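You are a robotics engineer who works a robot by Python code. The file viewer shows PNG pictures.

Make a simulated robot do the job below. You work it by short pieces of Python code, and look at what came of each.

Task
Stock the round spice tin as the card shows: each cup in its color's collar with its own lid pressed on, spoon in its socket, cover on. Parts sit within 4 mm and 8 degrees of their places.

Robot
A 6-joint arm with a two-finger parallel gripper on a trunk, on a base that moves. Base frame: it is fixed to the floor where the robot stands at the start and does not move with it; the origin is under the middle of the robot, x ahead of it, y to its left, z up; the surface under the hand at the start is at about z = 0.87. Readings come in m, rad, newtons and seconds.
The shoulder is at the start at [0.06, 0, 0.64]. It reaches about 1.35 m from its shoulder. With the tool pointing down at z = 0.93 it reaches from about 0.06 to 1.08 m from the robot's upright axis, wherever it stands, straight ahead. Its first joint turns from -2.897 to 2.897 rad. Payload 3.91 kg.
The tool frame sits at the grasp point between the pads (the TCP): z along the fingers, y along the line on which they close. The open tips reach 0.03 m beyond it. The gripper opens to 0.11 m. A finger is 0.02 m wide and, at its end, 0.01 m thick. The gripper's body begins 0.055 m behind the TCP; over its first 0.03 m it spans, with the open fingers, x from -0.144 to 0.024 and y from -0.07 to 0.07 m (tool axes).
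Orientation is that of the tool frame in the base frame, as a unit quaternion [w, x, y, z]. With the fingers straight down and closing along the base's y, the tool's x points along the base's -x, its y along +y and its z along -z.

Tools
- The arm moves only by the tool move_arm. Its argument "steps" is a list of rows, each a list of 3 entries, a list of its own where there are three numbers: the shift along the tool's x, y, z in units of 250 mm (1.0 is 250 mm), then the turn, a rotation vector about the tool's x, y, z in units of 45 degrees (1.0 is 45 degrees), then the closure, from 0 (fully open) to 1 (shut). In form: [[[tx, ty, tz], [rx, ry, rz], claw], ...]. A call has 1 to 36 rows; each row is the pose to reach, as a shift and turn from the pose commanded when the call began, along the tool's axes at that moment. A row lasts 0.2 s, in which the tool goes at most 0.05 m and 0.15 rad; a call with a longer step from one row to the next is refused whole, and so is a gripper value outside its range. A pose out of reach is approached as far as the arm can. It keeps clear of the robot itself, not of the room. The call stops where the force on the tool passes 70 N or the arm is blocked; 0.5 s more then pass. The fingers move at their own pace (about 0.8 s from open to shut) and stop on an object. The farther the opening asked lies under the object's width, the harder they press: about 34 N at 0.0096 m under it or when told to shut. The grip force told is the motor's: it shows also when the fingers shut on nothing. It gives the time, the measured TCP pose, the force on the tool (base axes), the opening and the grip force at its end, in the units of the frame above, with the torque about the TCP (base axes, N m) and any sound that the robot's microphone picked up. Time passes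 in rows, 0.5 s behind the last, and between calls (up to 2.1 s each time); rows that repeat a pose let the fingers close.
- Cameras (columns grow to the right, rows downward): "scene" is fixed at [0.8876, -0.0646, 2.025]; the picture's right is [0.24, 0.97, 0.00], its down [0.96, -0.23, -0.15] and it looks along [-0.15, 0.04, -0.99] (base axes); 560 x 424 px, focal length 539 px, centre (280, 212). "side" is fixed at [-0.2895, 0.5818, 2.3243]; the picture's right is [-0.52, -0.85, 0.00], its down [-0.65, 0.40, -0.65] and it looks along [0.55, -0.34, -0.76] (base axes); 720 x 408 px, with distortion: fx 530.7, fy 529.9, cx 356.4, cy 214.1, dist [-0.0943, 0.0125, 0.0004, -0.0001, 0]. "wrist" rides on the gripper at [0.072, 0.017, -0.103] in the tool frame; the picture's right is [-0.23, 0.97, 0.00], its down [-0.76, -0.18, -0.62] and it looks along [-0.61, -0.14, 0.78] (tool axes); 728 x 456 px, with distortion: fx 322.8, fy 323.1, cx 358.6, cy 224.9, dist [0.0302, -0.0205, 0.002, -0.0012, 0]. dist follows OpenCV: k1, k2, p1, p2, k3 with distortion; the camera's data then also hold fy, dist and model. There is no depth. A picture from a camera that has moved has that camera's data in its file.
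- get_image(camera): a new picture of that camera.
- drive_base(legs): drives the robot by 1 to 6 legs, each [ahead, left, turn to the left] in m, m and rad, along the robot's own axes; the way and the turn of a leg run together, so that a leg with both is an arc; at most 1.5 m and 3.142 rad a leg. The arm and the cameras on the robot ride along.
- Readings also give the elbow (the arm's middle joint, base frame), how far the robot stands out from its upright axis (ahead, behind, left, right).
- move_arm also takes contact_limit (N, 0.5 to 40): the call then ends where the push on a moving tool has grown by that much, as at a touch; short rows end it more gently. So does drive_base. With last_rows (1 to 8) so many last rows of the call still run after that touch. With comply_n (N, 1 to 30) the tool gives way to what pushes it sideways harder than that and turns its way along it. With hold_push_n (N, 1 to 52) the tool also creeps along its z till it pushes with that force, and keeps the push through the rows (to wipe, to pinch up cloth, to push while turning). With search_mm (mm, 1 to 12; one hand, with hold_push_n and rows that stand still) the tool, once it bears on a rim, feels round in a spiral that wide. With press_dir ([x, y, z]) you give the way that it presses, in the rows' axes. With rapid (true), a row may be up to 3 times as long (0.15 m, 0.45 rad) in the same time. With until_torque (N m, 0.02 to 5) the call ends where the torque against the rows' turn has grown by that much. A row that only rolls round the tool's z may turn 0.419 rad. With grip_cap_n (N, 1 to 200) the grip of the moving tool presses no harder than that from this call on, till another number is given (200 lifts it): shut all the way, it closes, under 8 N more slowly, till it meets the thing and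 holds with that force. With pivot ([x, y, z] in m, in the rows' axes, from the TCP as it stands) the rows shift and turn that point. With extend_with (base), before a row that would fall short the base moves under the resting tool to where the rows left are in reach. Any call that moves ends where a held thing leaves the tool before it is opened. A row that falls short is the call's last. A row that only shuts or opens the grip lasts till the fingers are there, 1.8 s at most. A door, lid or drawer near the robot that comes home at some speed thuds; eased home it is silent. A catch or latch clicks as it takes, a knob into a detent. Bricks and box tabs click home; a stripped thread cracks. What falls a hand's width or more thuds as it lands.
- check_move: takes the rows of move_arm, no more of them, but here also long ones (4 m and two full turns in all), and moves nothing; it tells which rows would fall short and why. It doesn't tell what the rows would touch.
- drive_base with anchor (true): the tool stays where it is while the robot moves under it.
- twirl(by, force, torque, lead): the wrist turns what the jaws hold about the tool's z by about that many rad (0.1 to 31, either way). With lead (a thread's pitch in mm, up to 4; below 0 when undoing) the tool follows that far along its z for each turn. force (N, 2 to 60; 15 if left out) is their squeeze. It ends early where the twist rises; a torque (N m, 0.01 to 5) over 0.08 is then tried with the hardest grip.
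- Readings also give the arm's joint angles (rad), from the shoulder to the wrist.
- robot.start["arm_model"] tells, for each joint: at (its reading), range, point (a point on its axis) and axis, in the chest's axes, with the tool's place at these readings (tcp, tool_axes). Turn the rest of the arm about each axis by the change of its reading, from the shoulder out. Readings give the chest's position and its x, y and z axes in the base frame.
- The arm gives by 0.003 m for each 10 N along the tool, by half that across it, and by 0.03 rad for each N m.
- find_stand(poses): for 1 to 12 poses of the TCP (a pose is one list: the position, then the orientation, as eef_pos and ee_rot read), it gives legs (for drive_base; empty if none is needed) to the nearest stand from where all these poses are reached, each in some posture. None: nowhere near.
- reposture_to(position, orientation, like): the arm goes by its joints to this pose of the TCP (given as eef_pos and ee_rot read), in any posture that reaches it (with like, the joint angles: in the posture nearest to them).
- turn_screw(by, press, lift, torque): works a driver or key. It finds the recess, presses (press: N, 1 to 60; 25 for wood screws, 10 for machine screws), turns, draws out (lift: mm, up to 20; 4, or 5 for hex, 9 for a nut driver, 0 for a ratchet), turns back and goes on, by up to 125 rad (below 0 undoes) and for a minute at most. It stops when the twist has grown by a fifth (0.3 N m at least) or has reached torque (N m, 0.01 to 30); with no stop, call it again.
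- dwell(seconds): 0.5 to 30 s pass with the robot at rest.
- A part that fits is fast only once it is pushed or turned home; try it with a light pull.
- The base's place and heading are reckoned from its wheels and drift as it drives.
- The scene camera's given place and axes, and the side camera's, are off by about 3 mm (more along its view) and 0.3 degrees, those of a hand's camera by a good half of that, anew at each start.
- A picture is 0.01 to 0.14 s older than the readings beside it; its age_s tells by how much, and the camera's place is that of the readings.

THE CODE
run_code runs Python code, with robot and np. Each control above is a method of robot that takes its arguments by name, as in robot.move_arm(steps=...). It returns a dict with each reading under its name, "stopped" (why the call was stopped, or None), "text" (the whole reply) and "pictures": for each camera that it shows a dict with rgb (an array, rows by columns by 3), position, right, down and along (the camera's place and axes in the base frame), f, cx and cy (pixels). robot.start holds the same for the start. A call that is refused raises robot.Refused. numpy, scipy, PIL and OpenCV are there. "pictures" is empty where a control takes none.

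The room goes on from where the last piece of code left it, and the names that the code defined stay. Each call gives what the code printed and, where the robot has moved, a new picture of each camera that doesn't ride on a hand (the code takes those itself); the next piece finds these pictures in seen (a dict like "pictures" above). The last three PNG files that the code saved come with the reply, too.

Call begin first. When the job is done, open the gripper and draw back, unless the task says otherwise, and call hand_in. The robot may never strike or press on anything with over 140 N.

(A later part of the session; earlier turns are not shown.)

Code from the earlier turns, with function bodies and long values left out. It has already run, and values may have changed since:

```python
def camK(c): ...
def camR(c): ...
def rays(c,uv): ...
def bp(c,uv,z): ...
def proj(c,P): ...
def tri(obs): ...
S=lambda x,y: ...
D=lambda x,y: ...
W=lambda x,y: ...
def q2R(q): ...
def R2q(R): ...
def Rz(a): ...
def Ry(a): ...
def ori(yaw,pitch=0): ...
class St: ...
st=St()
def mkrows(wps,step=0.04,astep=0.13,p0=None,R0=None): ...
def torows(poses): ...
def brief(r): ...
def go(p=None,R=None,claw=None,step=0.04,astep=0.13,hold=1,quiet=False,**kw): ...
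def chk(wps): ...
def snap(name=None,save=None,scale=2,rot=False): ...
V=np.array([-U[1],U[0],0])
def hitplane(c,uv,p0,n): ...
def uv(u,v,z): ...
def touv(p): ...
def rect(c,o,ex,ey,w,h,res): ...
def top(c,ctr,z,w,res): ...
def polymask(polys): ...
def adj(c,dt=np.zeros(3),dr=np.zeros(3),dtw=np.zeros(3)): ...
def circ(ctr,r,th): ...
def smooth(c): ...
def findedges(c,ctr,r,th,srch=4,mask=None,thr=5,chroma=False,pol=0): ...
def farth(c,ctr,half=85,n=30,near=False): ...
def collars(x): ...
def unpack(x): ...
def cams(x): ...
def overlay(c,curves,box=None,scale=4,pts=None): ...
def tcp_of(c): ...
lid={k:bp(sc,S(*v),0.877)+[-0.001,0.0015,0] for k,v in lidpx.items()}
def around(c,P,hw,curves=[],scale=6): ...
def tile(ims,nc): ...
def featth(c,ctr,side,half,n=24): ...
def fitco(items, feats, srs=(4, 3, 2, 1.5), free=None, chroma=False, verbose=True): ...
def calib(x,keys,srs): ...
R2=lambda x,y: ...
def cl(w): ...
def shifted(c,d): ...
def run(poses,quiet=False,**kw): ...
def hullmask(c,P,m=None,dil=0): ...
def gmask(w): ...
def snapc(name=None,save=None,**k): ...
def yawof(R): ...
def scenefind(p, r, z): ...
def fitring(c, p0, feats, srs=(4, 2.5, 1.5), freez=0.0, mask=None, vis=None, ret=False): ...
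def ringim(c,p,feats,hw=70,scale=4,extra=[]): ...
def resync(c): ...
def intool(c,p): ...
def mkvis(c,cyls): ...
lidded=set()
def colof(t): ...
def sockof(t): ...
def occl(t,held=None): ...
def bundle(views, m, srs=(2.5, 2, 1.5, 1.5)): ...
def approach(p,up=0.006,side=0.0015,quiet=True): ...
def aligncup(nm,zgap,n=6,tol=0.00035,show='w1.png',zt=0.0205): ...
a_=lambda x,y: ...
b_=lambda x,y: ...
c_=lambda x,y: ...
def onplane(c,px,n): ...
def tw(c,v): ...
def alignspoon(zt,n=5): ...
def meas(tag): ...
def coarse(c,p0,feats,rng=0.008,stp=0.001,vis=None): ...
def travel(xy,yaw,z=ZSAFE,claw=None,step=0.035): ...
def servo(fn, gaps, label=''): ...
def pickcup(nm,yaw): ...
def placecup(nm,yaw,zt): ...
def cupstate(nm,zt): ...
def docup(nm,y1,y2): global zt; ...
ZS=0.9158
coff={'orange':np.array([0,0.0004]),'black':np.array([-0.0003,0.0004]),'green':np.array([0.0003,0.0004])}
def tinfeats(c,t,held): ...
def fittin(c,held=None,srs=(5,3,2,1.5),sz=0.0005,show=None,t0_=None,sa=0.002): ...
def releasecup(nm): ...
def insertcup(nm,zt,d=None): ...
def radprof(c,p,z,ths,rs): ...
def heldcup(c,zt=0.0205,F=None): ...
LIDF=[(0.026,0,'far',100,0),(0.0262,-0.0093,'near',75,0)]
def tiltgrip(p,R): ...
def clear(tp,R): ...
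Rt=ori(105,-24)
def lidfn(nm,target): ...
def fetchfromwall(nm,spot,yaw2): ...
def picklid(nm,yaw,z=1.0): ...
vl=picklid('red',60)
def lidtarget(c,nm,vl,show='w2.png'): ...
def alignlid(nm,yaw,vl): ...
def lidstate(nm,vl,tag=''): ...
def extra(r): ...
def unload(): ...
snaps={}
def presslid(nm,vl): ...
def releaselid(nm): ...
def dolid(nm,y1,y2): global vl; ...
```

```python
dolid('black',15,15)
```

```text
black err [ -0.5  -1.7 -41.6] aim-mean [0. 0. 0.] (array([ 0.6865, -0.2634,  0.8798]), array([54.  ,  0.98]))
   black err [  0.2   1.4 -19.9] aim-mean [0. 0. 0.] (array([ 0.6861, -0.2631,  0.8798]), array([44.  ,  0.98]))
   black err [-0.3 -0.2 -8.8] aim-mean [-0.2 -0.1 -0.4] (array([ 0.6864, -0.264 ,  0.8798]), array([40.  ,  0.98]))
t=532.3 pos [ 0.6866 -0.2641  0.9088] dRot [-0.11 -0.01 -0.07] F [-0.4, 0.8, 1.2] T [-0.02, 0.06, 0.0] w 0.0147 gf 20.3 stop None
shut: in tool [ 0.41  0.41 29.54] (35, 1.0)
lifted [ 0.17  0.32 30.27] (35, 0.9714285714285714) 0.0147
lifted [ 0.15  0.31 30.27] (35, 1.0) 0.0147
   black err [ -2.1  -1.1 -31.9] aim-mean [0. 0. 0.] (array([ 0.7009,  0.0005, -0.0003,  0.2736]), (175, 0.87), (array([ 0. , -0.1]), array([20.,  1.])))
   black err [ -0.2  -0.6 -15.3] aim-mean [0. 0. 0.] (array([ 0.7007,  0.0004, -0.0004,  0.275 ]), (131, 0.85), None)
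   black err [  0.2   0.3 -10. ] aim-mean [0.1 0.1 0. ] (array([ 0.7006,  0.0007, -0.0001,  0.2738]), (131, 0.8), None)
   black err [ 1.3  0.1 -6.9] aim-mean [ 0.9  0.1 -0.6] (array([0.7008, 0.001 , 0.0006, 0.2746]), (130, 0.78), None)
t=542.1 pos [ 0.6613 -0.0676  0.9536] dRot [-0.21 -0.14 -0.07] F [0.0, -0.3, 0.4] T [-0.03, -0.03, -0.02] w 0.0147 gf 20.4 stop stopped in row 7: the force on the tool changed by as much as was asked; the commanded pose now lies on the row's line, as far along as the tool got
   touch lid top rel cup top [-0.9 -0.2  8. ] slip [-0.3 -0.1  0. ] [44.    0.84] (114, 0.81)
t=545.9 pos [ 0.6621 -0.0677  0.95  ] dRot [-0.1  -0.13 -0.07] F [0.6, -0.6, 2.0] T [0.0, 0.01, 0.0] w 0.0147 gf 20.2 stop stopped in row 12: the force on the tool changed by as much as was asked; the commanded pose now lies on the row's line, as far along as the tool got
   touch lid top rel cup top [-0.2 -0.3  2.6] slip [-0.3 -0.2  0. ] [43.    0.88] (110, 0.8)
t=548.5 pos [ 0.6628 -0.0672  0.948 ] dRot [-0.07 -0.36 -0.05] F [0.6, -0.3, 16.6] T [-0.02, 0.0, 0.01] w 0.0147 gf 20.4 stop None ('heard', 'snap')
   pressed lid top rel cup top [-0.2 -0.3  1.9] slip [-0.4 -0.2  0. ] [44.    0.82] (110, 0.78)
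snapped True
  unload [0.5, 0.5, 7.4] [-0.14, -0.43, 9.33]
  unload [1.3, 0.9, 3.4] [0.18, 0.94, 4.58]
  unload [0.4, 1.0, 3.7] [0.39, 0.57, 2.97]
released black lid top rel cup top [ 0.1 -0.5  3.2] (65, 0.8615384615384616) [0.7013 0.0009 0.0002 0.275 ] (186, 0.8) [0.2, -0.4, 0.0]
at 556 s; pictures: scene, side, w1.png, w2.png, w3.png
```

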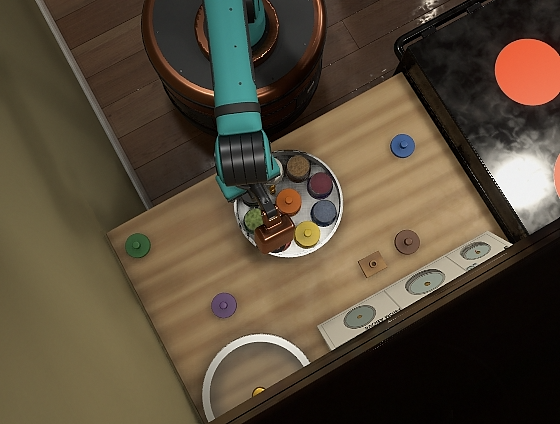

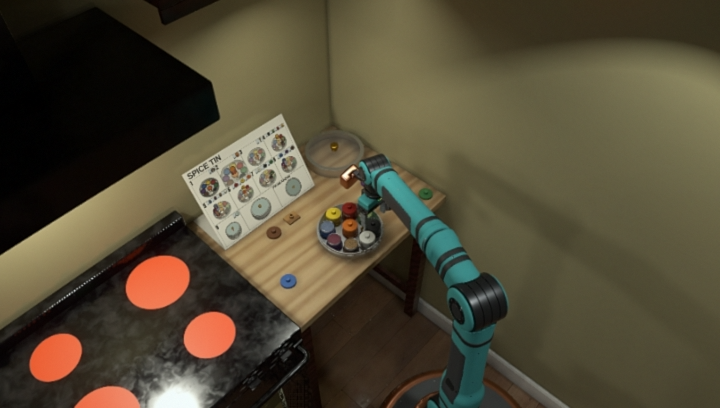

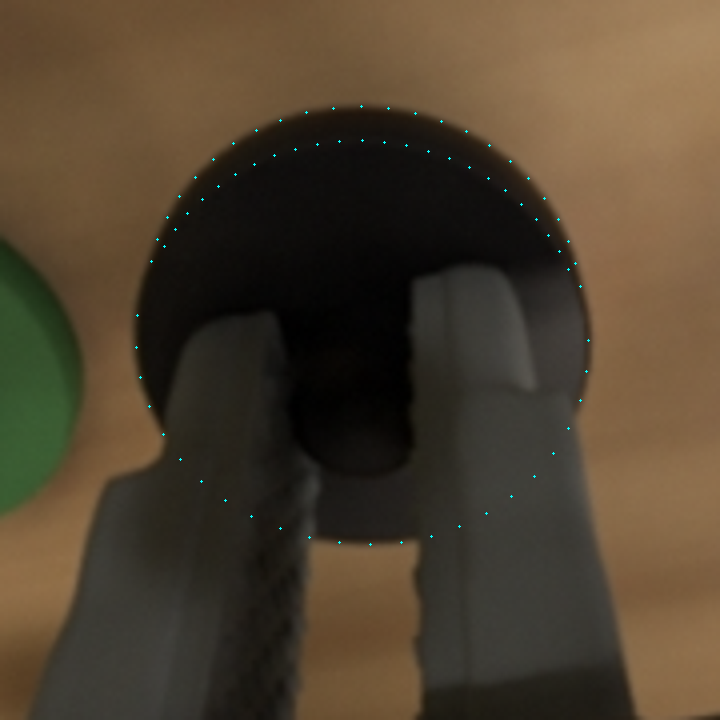

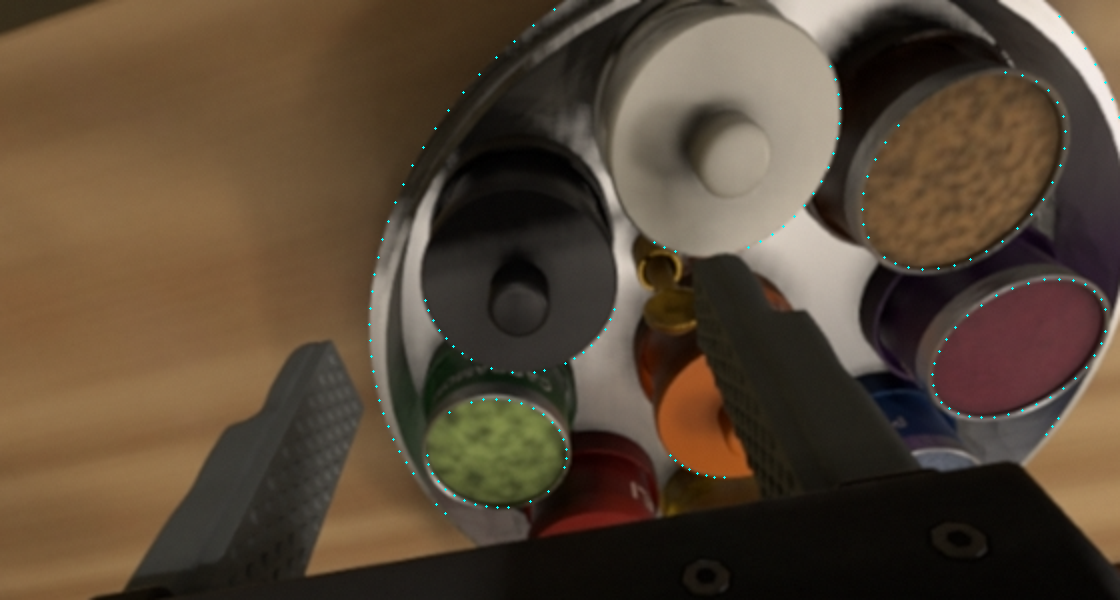

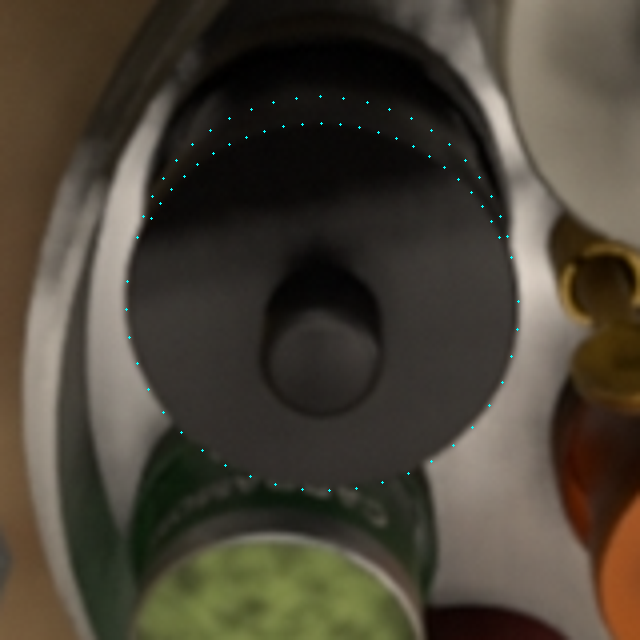

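```python
travel(uv(0.62,-0.36,0),105,z=1.03,claw=cl(0.032))
tp=tiltgrip(lid['green'],Rt); clear(tp,Rt); chk([(tp+[0,0,0.06],Rt),(tp,Rt)])
go(tp+[0,0,0.09]+0.09*V,Rt,step=0.02,hold=0,quiet=True)
go(tp+[0,0,0.06]+0.04*V,step=0.02,hold=1,quiet=True)
r=go(tp+[0,0,0.04],step=0.005,hold=1,contact_limit=5)
c=snapc('lg0','w2.png')
p,q=fitring(c,coarse(c,lid['green'],LIDF),LIDF,srs=(2.5,1.5)); print(p,q,touv(p))
ringim(c,p,LIDF,90,4).save('w1.png')
```

```text
cam [ 0.5824 -0.5373  1.0548]
cable [ 0.5824 -0.5154  1.0746]
body [ 0.5423 -0.5033  0.9619]
tip+ [ 0.6024 -0.5177  0.8898]
tip- [ 0.6023 -0.4994  0.8817]
cop1 [ 0.5668 -0.3426  0.9046]
cop2 [ 0.6368 -0.3424  0.9046]
cop3 [ 0.6019 -0.3756  0.9139]
wrist [ 0.6022 -0.4717  1.1209]
every row is in reach
t=564.1 pos [ 0.7099 -0.3264  0.9545] dRot [ 0.05 -0.16  0.24] F [-0.1, 1.0, -0.4] T [-0.01, 0.0, -0.01] w 0.0323 gf 0.0 stop None
[ 0.7119 -0.3328  0.8798] (35, 0.9142857142857143) [ 0.6033 -0.5036  0.8798]
at 564 s; pictures: scene, side, w2.png, w1.png
```

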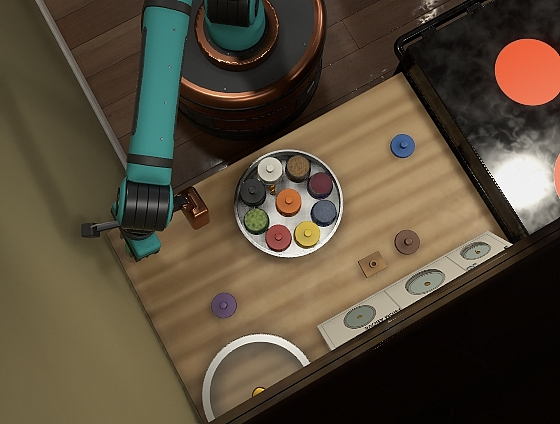

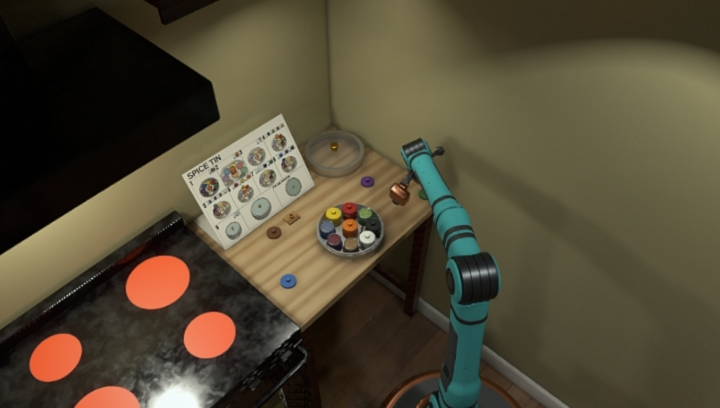

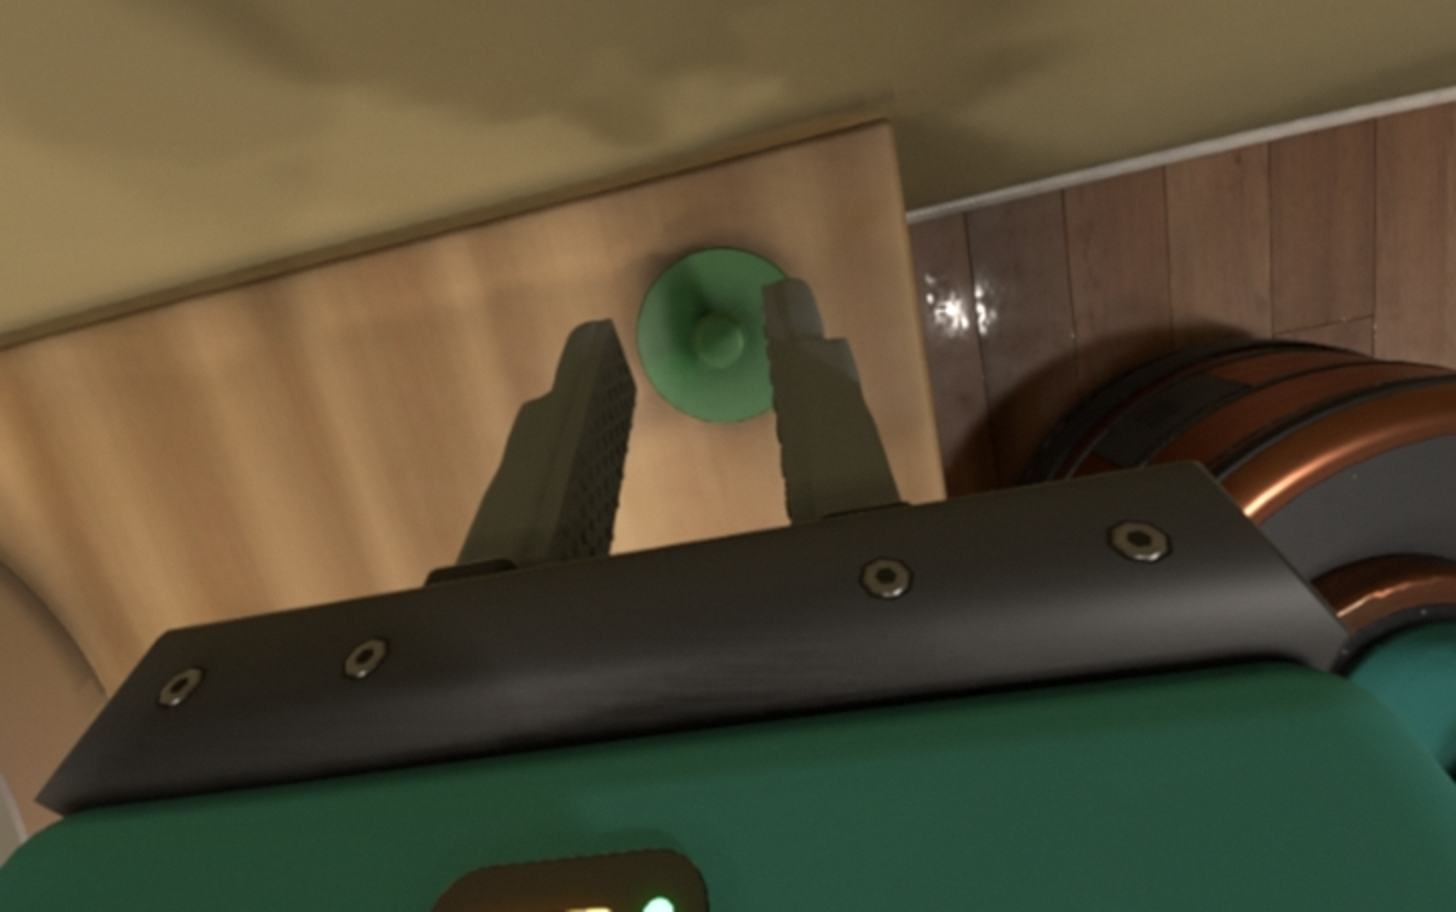

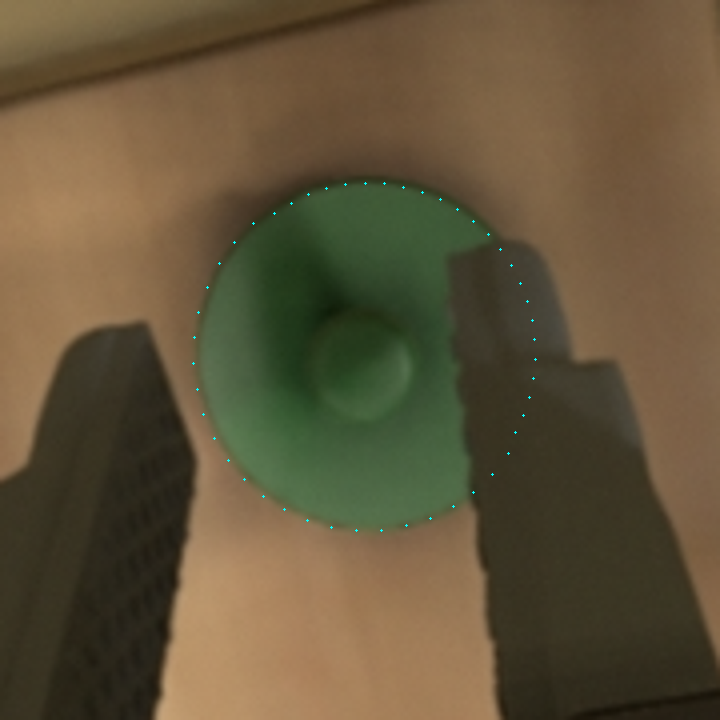

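```python
lid['green']=p
fetchfromwall('green',uv(0.74,-0.35,0),50)
```

```text
green err [ -0.3   1.2 -40.8] aim-mean [0. 0. 0.] (array([ 0.7119, -0.3328,  0.8798]), array([35.  ,  0.91]))
   green err [ -0.8   0.4 -18.4] aim-mean [0. 0. 0.] (array([ 0.7104, -0.3333,  0.8798]), array([27.  ,  0.74]))
   green err [-0.1  0.7 -5. ] aim-mean [-0.   0.3  0.5] (array([ 0.7118, -0.3334,  0.8798]), array([28.  ,  0.57]))
t=568.7 pos [ 0.7103 -0.3245  0.913 ] dRot [-0.05  0.03  0.03] F [-0.5, 1.2, 1.0] T [0.07, -0.06, -0.01] w 0.0142 gf 18.1 stop None
t=578.2 pos [ 0.8094 -0.1423  0.9127] dRot [0.1  0.16 0.31] F [-0.4, 1.0, 1.9] T [0.03, -0.03, 0.01] w 0.0142 gf 17.5 stop stopped in row 8: the force on the tool changed by as much as was asked; the commanded pose now lies on the row's line, as far along as the tool got
height vs pick 0.00047504856988023203
[ 0.803  -0.149   0.8798] (39, 0.7948717948717948)
at 581 s; pictures: scene, side, w1.png, w2.png
```

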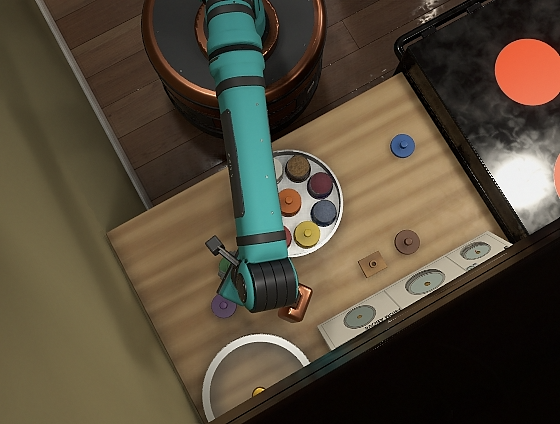

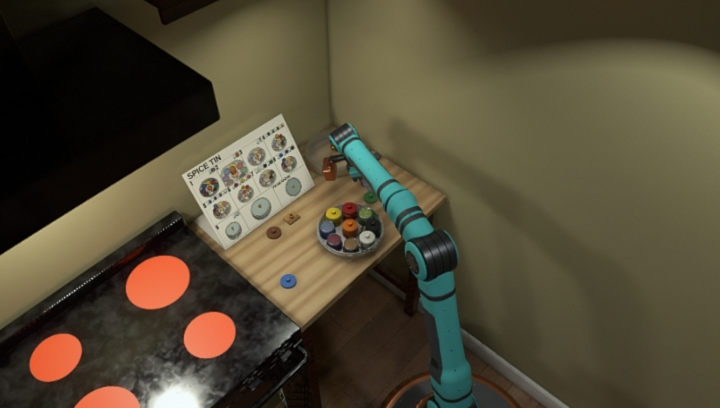

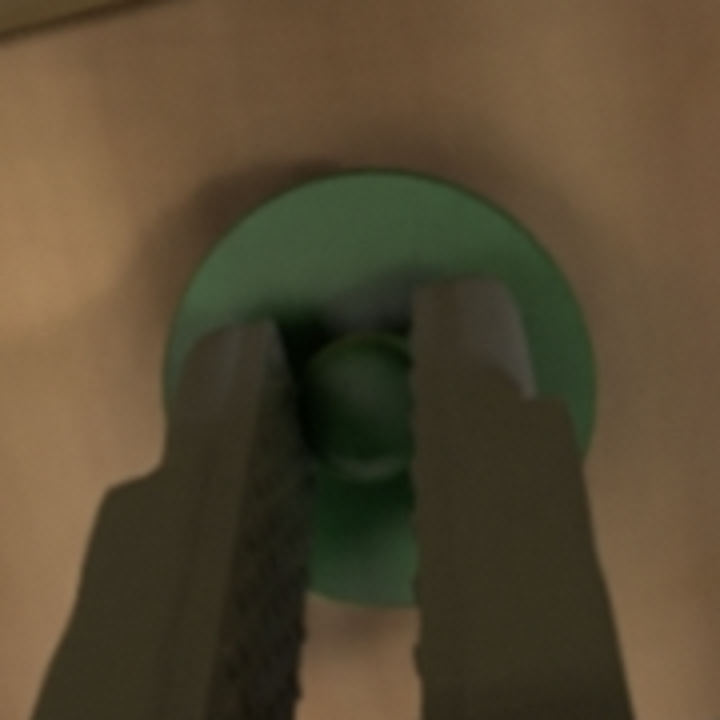

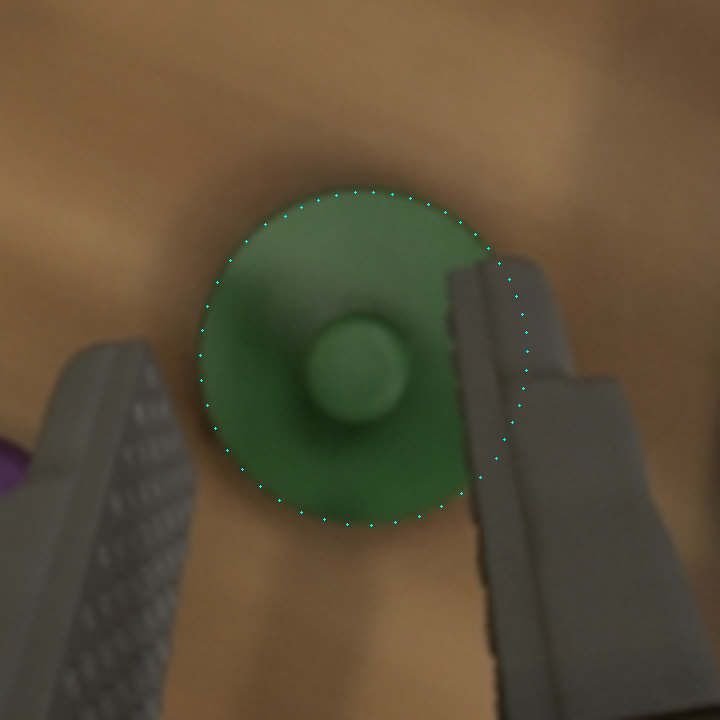

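```python
go(st.p+[0,0,0.03],quiet=True,hold=0); go(np.r_[lid['green'][:2],1.0],ori(60),quiet=True)
dolid('green',60,60)
```

```text
green err [  0.4  -0.3 -39.5] aim-mean [0. 0. 0.] (array([ 0.8028, -0.1488,  0.8798]), array([52.  ,  0.88]))
   green err [  0.1  -1.2 -20.6] aim-mean [0. 0. 0.] (array([ 0.8024, -0.1494,  0.8798]), array([45.,  1.]))
   green err [-0.3  0.3 -8.7] aim-mean [-0.2  0.1 -0.4] (array([ 0.8028, -0.1484,  0.8798]), array([39. ,  0.9]))
t=589.4 pos [ 0.804  -0.1501  0.9108] dRot [0.2  0.11 0.  ] F [-0.3, -0.6, 1.5] T [0.03, -0.03, 0.01] w 0.0149 gf 20.4 stop None
shut: in tool [-0.08  0.37 30.74] (34, 0.9411764705882353)
lifted [-0.19  0.22 30.87] (34, 0.9117647058823529) 0.0149
lifted [-0.3   0.39 30.87] (34, 0.8529411764705882) 0.0149
   green err [  0.9  -0.8 -28.2] aim-mean [0. 0. 0.] (array([ 0.7005,  0.0003, -0.0005,  0.272 ]), (153, 0.86), (array([-0.2, -0.3]), array([16.,  1.])))
   green err [ -0.5   0.6 -15.6] aim-mean [0. 0. 0.] (array([0.7002, 0.001 , 0.    , 0.2735]), (121, 0.8), None)
   green err [  0.5   0.3 -11.1] aim-mean [ 0.3  0.1 -0.6] (array([ 0.7004,  0.0006, -0.0002,  0.2742]), (112, 0.82), None)
   green err [-0.4  0.5 -6.5] aim-mean [-0.3  0.3 -0.3] (array([0.7006, 0.0012, 0.0001, 0.2729]), (102, 0.85), None)
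t=599.5 pos [ 0.7216 -0.0741  0.9505] dRot [0.04 0.16 0.  ] F [0.3, 0.0, 0.7] T [0.0, -0.05, 0.0] w 0.0149 gf 20.4 stop stopped in row 13: the force on the tool changed by as much as was asked; the commanded pose now lies on the row's line, as far along as the tool got
   touch lid top rel cup top [-0.7  0.3  2.6] slip [-0.4  0.3  0. ] [40.   0.7] (92, 0.75)
t=602.0 pos [ 0.7216 -0.0742  0.9501] dRot [0.04 0.16 0.  ] F [-0.8, -0.2, 16.0] T [-0.03, 0.0, 0.02] w 0.015 gf 19.9 stop None ('heard', 'snap')
   pressed lid top rel cup top [-0.6  0.2  2.2] slip [ 0.4 -0.1  0. ] [38.    0.71] (93, 0.76)
snapped True
  unload [-3.7, 0.5, 6.7] [-2.82, 0.44, 7.2]
  unload [-1.3, -0.8, 6.0] [-0.84, 0.06, 6.25]
  unload [-0.6, -2.2, 3.6] [-1.13, -1.79, 4.35]
  unload [-0.3, -0.2, 1.4] [-0.34, -0.95, 1.88]
released green lid top rel cup top [-0.6 -0.6  4.2] (70, 0.9285714285714286) [ 0.7008  0.0002 -0.0001  0.2743] (167, 0.86) [0.2, 1.3, 0.0]
at 610 s; pictures: scene, side, w1.png, w2.png, w3.png
```

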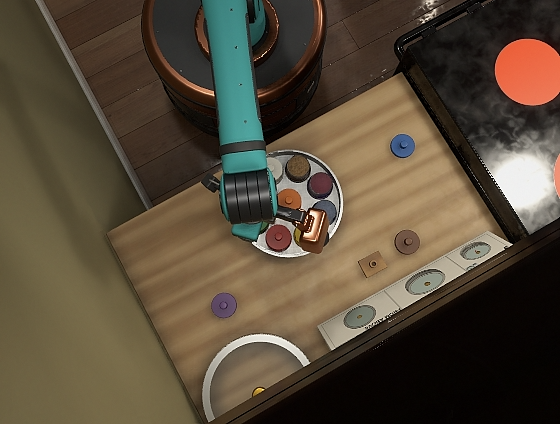

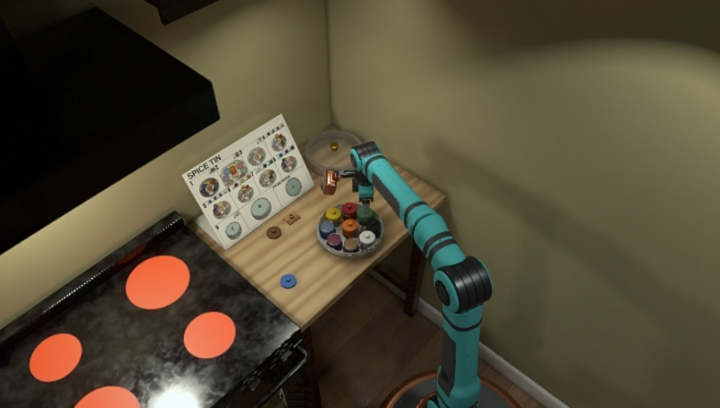

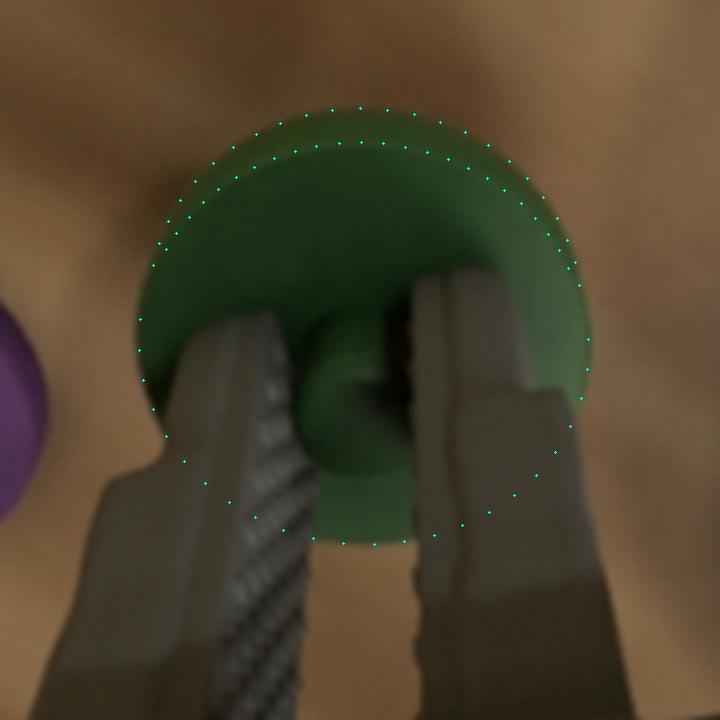

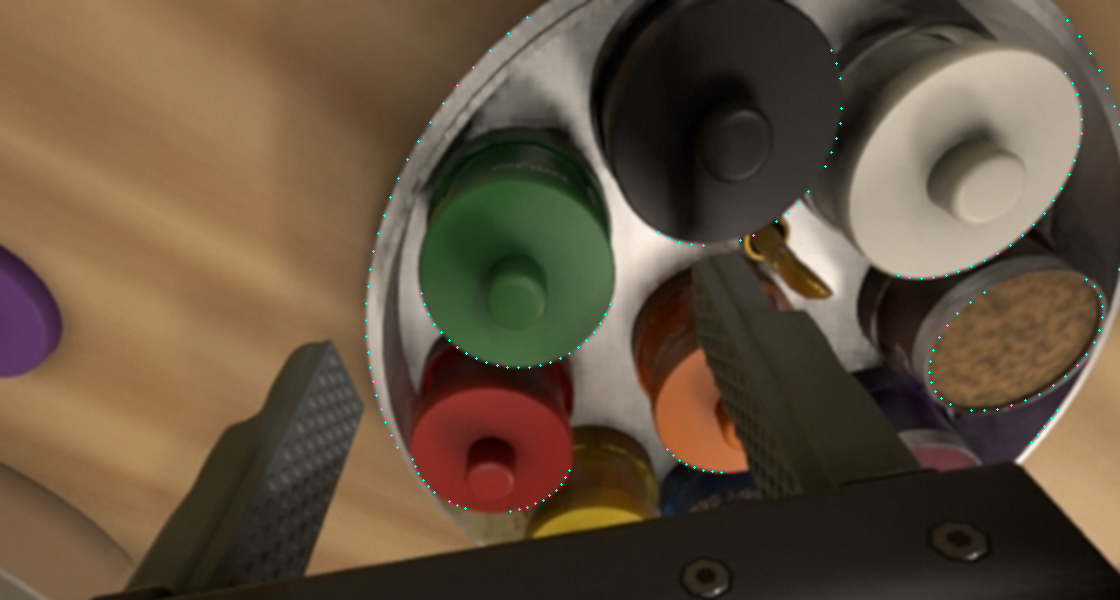

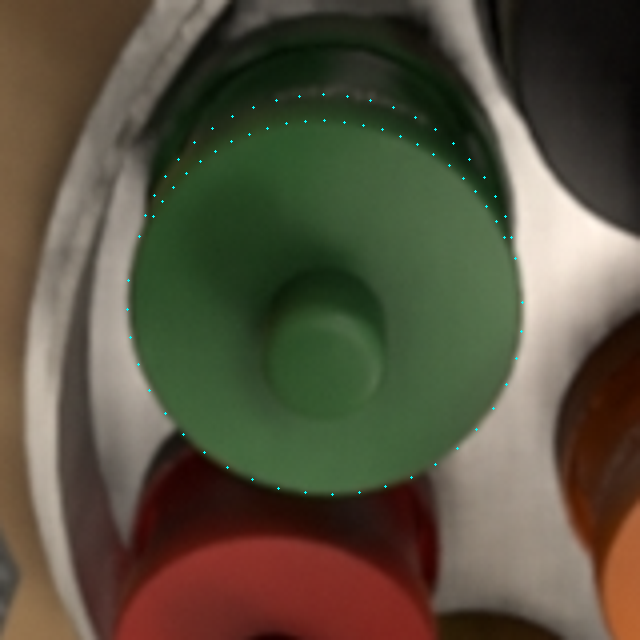

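```python
dolid('blue',15,-10)
```

```text
blue err [ -2.6   4.3 -41. ] aim-mean [0. 0. 0.] (array([0.633 , 0.2769, 0.8798]), array([50.  ,  0.92]))
   blue err [  0.4  -0.2 -19.4] aim-mean [0. 0. 0.] (array([0.6329, 0.2764, 0.8798]), array([45.  ,  0.91]))
   blue err [-0.4 -0.2 -7.8] aim-mean [-0.2 -0.1  0.1] (array([0.6335, 0.2761, 0.8798]), array([40.,  1.]))
t=619.0 pos [0.6338 0.2746 0.911 ] dRot [0.   0.   0.06] F [0.1, -0.4, 0.9] T [0.02, -0.02, 0.0] w 0.0147 gf 20.3 stop None
shut: in tool [ 0.24  0.33 31.08] (34, 0.9705882352941176)
lifted [ 0.24  0.36 31.04] (35, 1.0) 0.0147
lifted [ 0.16  0.39 31.04] (34, 1.0) 0.0147
   blue err [  3.2   1.  -32.2] aim-mean [0. 0. 0.] (array([ 0.7009,  0.0002, -0.0004,  0.2737]), (119, 0.98), (array([-0.2, -0.3]), array([13.,  1.])))
   blue err [  0.2  -0.2 -14. ] aim-mean [0. 0. 0.] (array([ 0.7011, -0.0004,  0.0006,  0.2744]), (103, 0.96), None)
   blue err [-1.7 -0.1 -9.6] aim-mean [-0.9 -0.   0.2] (array([ 0.7012, -0.0002,  0.0001,  0.274 ]), (99, 0.98), None)
   blue err [-0.1  0.3 -6.3] aim-mean [-0.1  0.2 -0.2] (array([ 0.7013,  0.0008, -0.0005,  0.274 ]), (96, 0.97), None)
t=629.9 pos [0.7405 0.0685 0.9494] dRot [0.01 0.11 0.02] F [0.4, -1.7, 0.9] T [-0.02, -0.01, 0.02] w 0.0147 gf 19.9 stop stopped in row 11: the force on the tool changed by as much as was asked; the commanded pose now lies on the row's line, as far along as the tool got
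   touch lid top rel cup top [0.5 0.  3.1] slip [-0.2 -0.5 -0. ] [42.    0.69] (88, 0.91)
t=632.5 pos [0.7401 0.0687 0.949 ] dRot [ 0.1  -0.12  0.02] F [0.6, -1.6, 17.6] T [-0.06, -0.01, 0.0] w 0.0147 gf 20.4 stop None ('heard', 'snap')
   pressed lid top rel cup top [0.2 0.3 2.7] slip [ 0.  -0.5 -0. ] [40.    0.62] (87, 0.91)
snapped True
  unload [1.2, 0.2, 7.9] [-0.18, 0.47, 9.4]
  unload [-0.2, 1.0, 4.4] [-0.38, 0.87, 5.22]
  unload [-2.2, 0.5, 1.4] [-1.57, 0.67, 1.66]
released blue lid top rel cup top [-1.2  0.1  5.1] (65, 0.7076923076923077) [ 0.701   0.0005 -0.0007  0.2738] (142, 0.83) [0.1, 0.3, 0.2]
at 639 s; pictures: scene, side, w1.png, w2.png, w3.png
```

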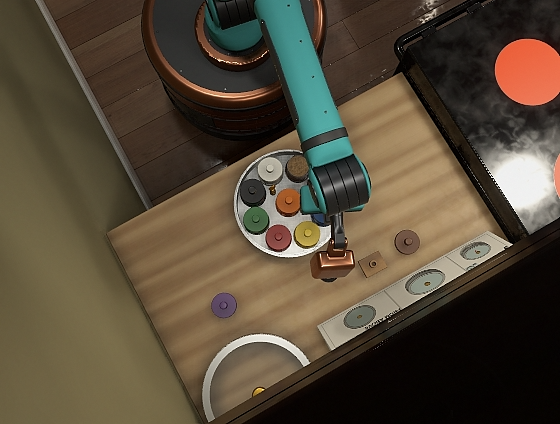

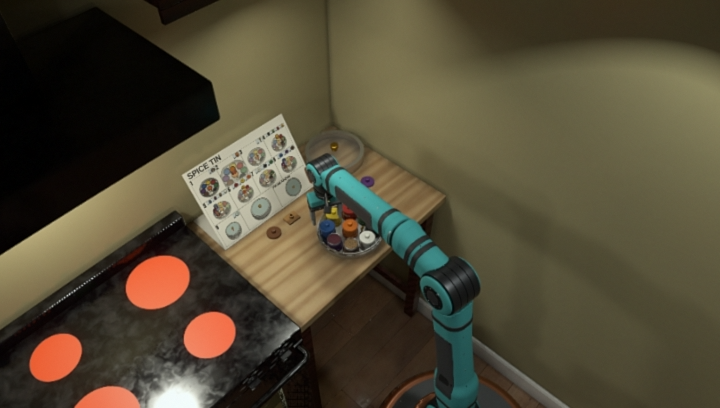

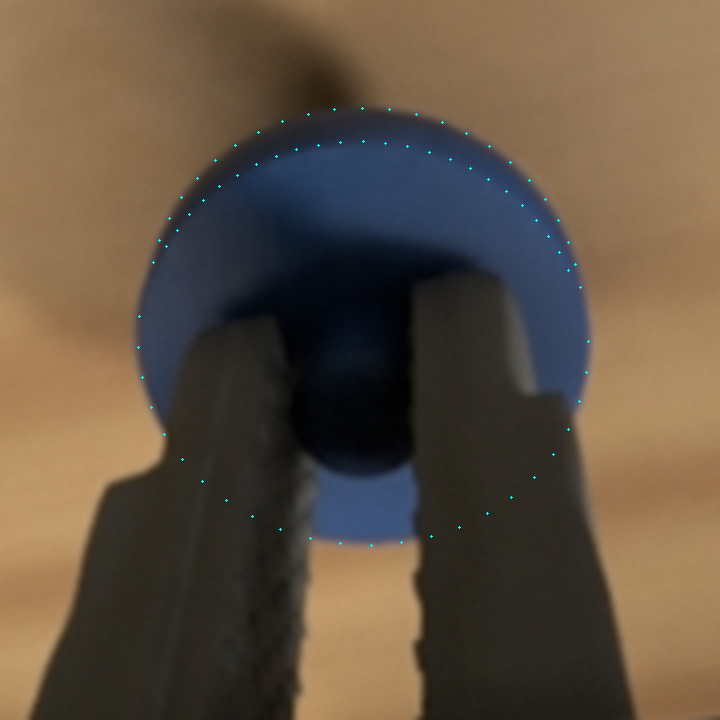

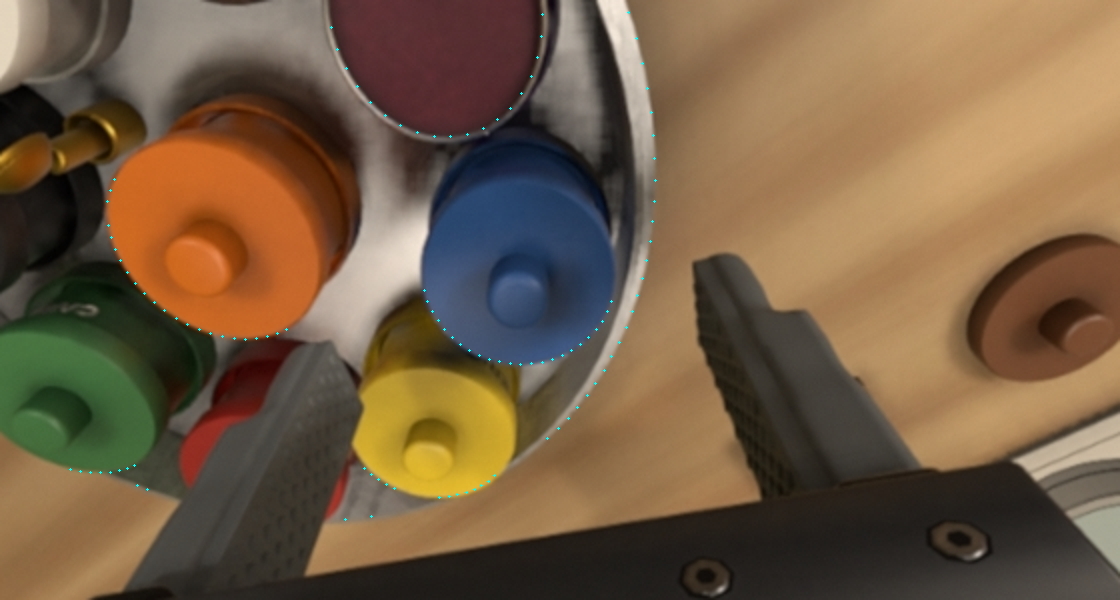

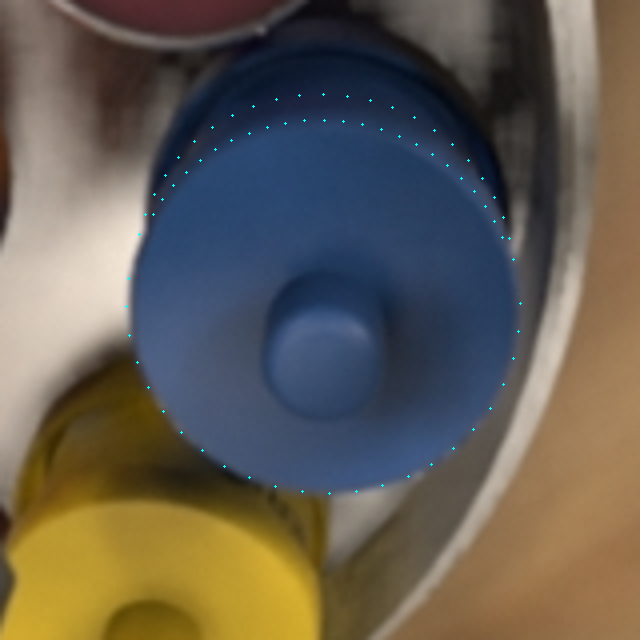

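```python
dolid('purple',60,30)
```

```text
purple err [  0.7   1.4 -40. ] aim-mean [0. 0. 0.] (array([ 0.8776, -0.1824,  0.8798]), array([50.  ,  0.94]))
   purple err [ -0.1   0.1 -19.9] aim-mean [0. 0. 0.] (array([ 0.8781, -0.1824,  0.8798]), array([42.  ,  0.98]))
   purple err [-0.8 -1.4 -7.1] aim-mean [-0.4 -0.7  0.4] (array([ 0.877 , -0.1823,  0.8798]), array([40.,  1.]))
t=648.5 pos [ 0.8781 -0.1823  0.9119] dRot [0.1  0.06 0.16] F [-0.7, 0.7, 2.4] T [0.01, 0.01, 0.01] w 0.0142 gf 20.5 stop None
shut: in tool [ 0.31  0.38 31.57] (35, 0.9428571428571428)
lifted [ 0.36  0.35 31.29] (36, 0.9444444444444444) 0.0142
lifted [ 0.29  0.41 31.29] (36, 1.0) 0.0142
   purple err [  0.9  -1.9 -28.8] aim-mean [0. 0. 0.] (array([0.7007, 0.0004, 0.0003, 0.274 ]), (112, 0.9), (array([ 0.2, -0.3]), array([15.,  1.])))
   purple err [ -0.8   0.6 -17. ] aim-mean [0. 0. 0.] (array([ 0.7009,  0.0003, -0.0005,  0.2757]), (107, 0.88), None)
   purple err [ 1.1  0.4 -8.2] aim-mean [0.6 0.2 0.9] (array([ 0.7005,  0.    , -0.0009,  0.2762]), (103, 0.81), None)
   purple err [-0.   0.1 -5.9] aim-mean [-0.   0.1  0.1] (array([ 0.6998, -0.0003, -0.0004,  0.2754]), (96, 0.79), None)
t=660.3 pos [0.6806 0.0751 0.9516] dRot [-0.03  0.11  0.02] F [-2.8, 1.2, 1.0] T [0.06, 0.04, 0.03] w 0.0143 gf 21.1 stop stopped in row 11: the force on the tool changed by as much as was asked; the commanded pose now lies on the row's line, as far along as the tool got
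   touch lid top rel cup top [ 0.7 -0.9  3.9] slip [ 0.2 -0.   0. ] [43.    0.65] (89, 0.89)
t=662.8 pos [0.6791 0.0753 0.9502] dRot [ 0.03 -0.11  0.02] F [-4.2, 1.6, 16.3] T [0.11, 0.19, -0.01] w 0.0143 gf 21.4 stop None ('heard', 'snap')
   pressed lid top rel cup top [ 0.1 -0.8  2.7] slip [ 0.1 -0.2 -0. ] [43.    0.63] (95, 0.87)
snapped True
  unload [-2.9, 5.4, 5.8] [-3.17, 3.94, 6.64]
  unload [-3.7, 3.2, 3.8] [-3.74, 2.97, 3.55]
  unload [-3.3, 3.6, 4.2] [-2.77, 3.3, 3.53]
  unload [-3.7, 2.5, 2.1] [-4.91, 2.57, 1.83]
released purple lid top rel cup top [-1.7 -0.8  5.9] (68, 0.7647058823529411) [ 0.7012  0.0009 -0.0001  0.2746] (140, 0.85) [0.1, 1.1, -0.2]
at 671 s; pictures: scene, side, w1.png, w2.png, w3.png
```

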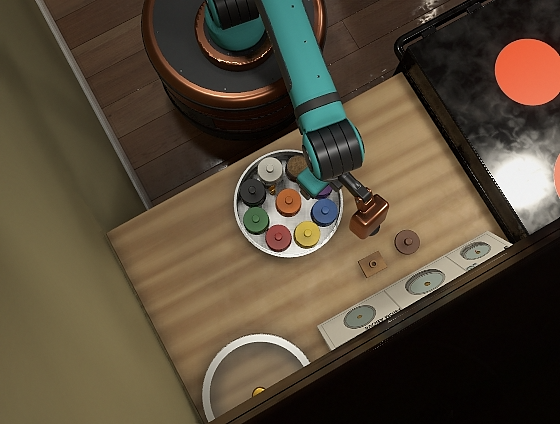

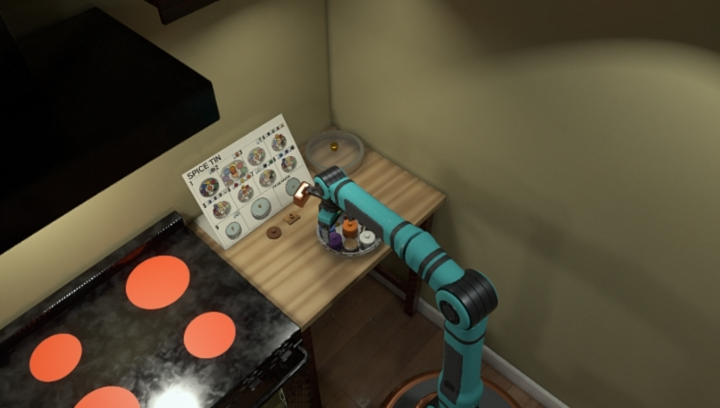

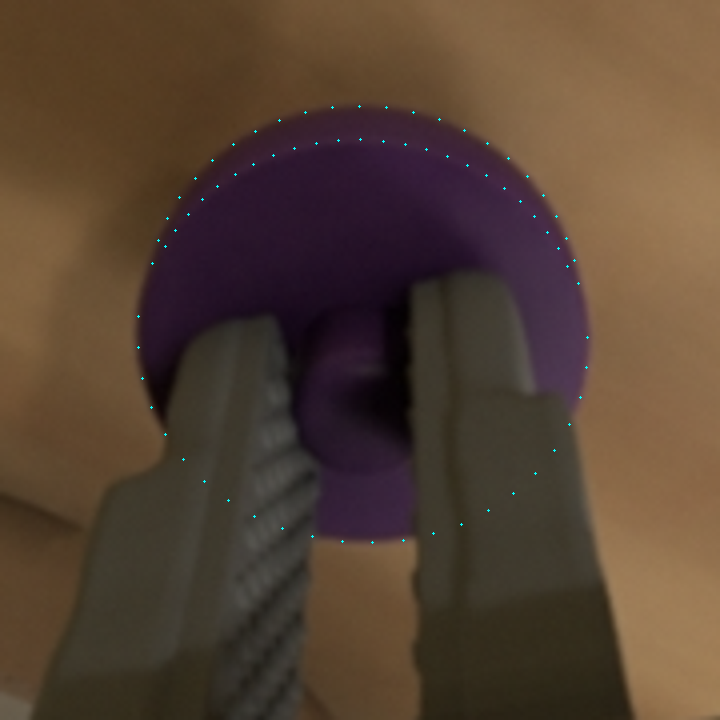

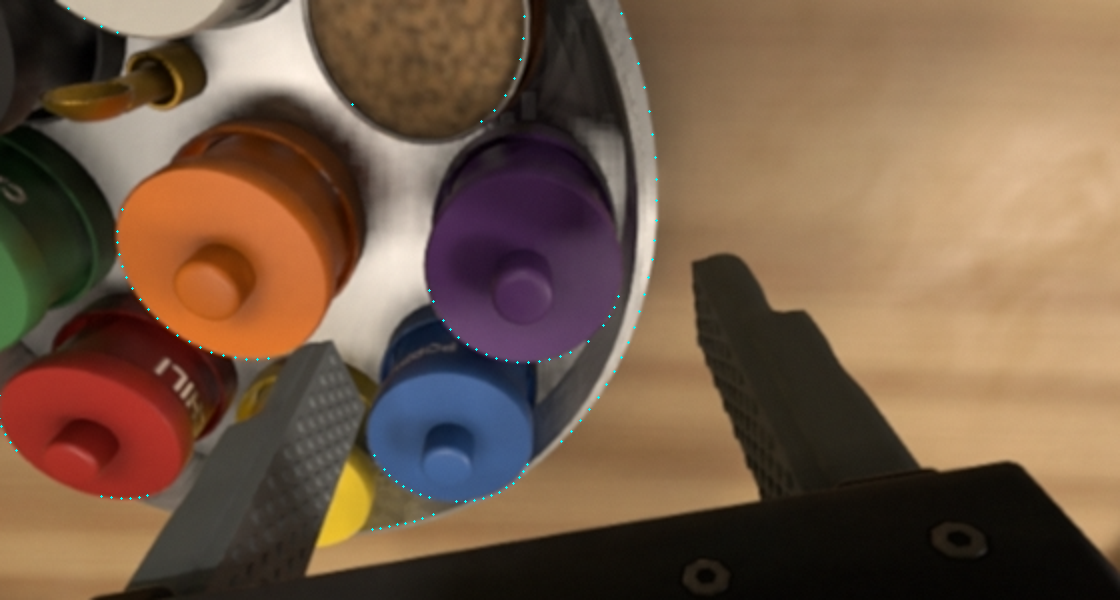

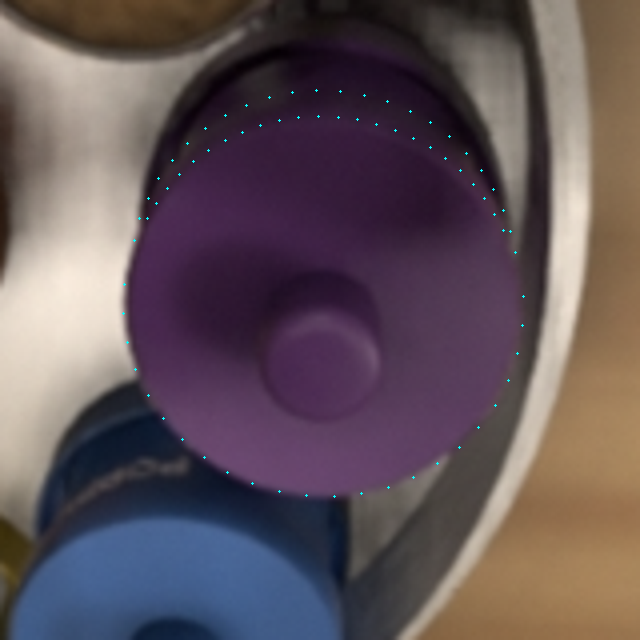

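```python
dolid('brown',-75,-75)
```

```text
brown err [  0.1   1.4 -38.2] aim-mean [0. 0. 0.] (array([0.8403, 0.2275, 0.8798]), array([53.  ,  0.92]))
   brown err [  1.3  -2.  -19.4] aim-mean [0. 0. 0.] (array([0.8401, 0.2284, 0.8798]), array([44.,  1.]))
   brown err [ 0.1  1.5 -7.9] aim-mean [0.  0.8 0.1] (array([0.8399, 0.228 , 0.8798]), array([42.,  1.]))
t=680.7 pos [0.8401 0.2284 0.9128] dRot [-0.11  0.23  0.11] F [0.4, 0.2, -0.3] T [0.0, -0.05, -0.02] w 0.0145 gf 19.8 stop None
shut: in tool [ 0.09  0.33 32.27] (36, 0.8611111111111112)
lifted [ 0.21  0.3  31.64] (35, 0.9428571428571428) 0.0145
lifted [ 0.2   0.33 31.64] (36, 0.9722222222222222) 0.0145
   brown err [  3.   -1.9 -28.7] aim-mean [0. 0. 0.] (array([ 0.701 , -0.0008,  0.0001,  0.2731]), (117, 0.93), (array([0.9, 0.1]), array([14.,  1.])))
   brown err [ -0.6   0.1 -14.2] aim-mean [0. 0. 0.] (array([ 0.7001, -0.0007, -0.0004,  0.2746]), (96, 0.95), None)
   brown err [ -0.5   0.3 -10.9] aim-mean [-0.2  0.2 -0.4] (array([ 0.7   , -0.0006,  0.0001,  0.2735]), (95, 0.93), None)
   brown err [-0.3  0.1 -6.1] aim-mean [-0.2  0.1 -0. ] (array([ 0.7006, -0.0003,  0.0003,  0.2747]), (90, 0.94), None)
t=690.9 pos [0.633  0.0373 0.956 ] dRot [0.14 0.18 0.11] F [0.5, 0.5, -0.1] T [0.05, 0.01, -0.02] w 0.0145 gf 20.3 stop stopped in row 7: the force on the tool changed by as much as was asked; the commanded pose now lies on the row's line, as far along as the tool got
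   touch lid top rel cup top [ 0.4 -0.9  8. ] slip [-0.5 -0.1 -0. ] [51.    0.69] (84, 0.95)
t=694.8 pos [0.6325 0.0373 0.9506] dRot [-0.11  0.23  0.11] F [-1.2, -0.5, 0.2] T [-0.03, 0.03, 0.0] w 0.0145 gf 20.4 stop stopped in row 11: the force on the tool changed by as much as was asked; the commanded pose now lies on the row's line, as far along as the tool got
   touch lid top rel cup top [ 1.  -0.   2.2] slip [-0.5  0.2 -0. ] [47.    0.72] (80, 0.96)
t=697.4 pos [0.6325 0.0372 0.9501] dRot [0.21 0.27 0.11] F [-3.9, 3.7, 15.4] T [0.09, 0.12, -0.01] w 0.0145 gf 20.9 stop None ('heard', 'snap')
   pressed lid top rel cup top [1.  0.  1.7] slip [-0.6  0.1 -0. ] [47.   0.7] (79, 0.95)
snapped True
  unload [-2.8, 3.0, 8.9] [-3.38, 2.61, 9.03]
  unload [-2.0, 2.0, 3.9] [-1.35, 1.95, 4.18]
  unload [-0.7, 2.4, 3.8] [-0.25, 2.01, 3.33]
  unload [-0.7, 1.8, 4.0] [-0.89, 1.98, 3.72]
released brown lid top rel cup top [0.3 1.3 4.8] (63, 0.7619047619047619) [ 0.7005 -0.0002  0.0002  0.2745] (148, 0.9) [0.2, 0.3, 0.6]
at 706 s; pictures: scene, side, w1.png, w2.png, w3.png
```

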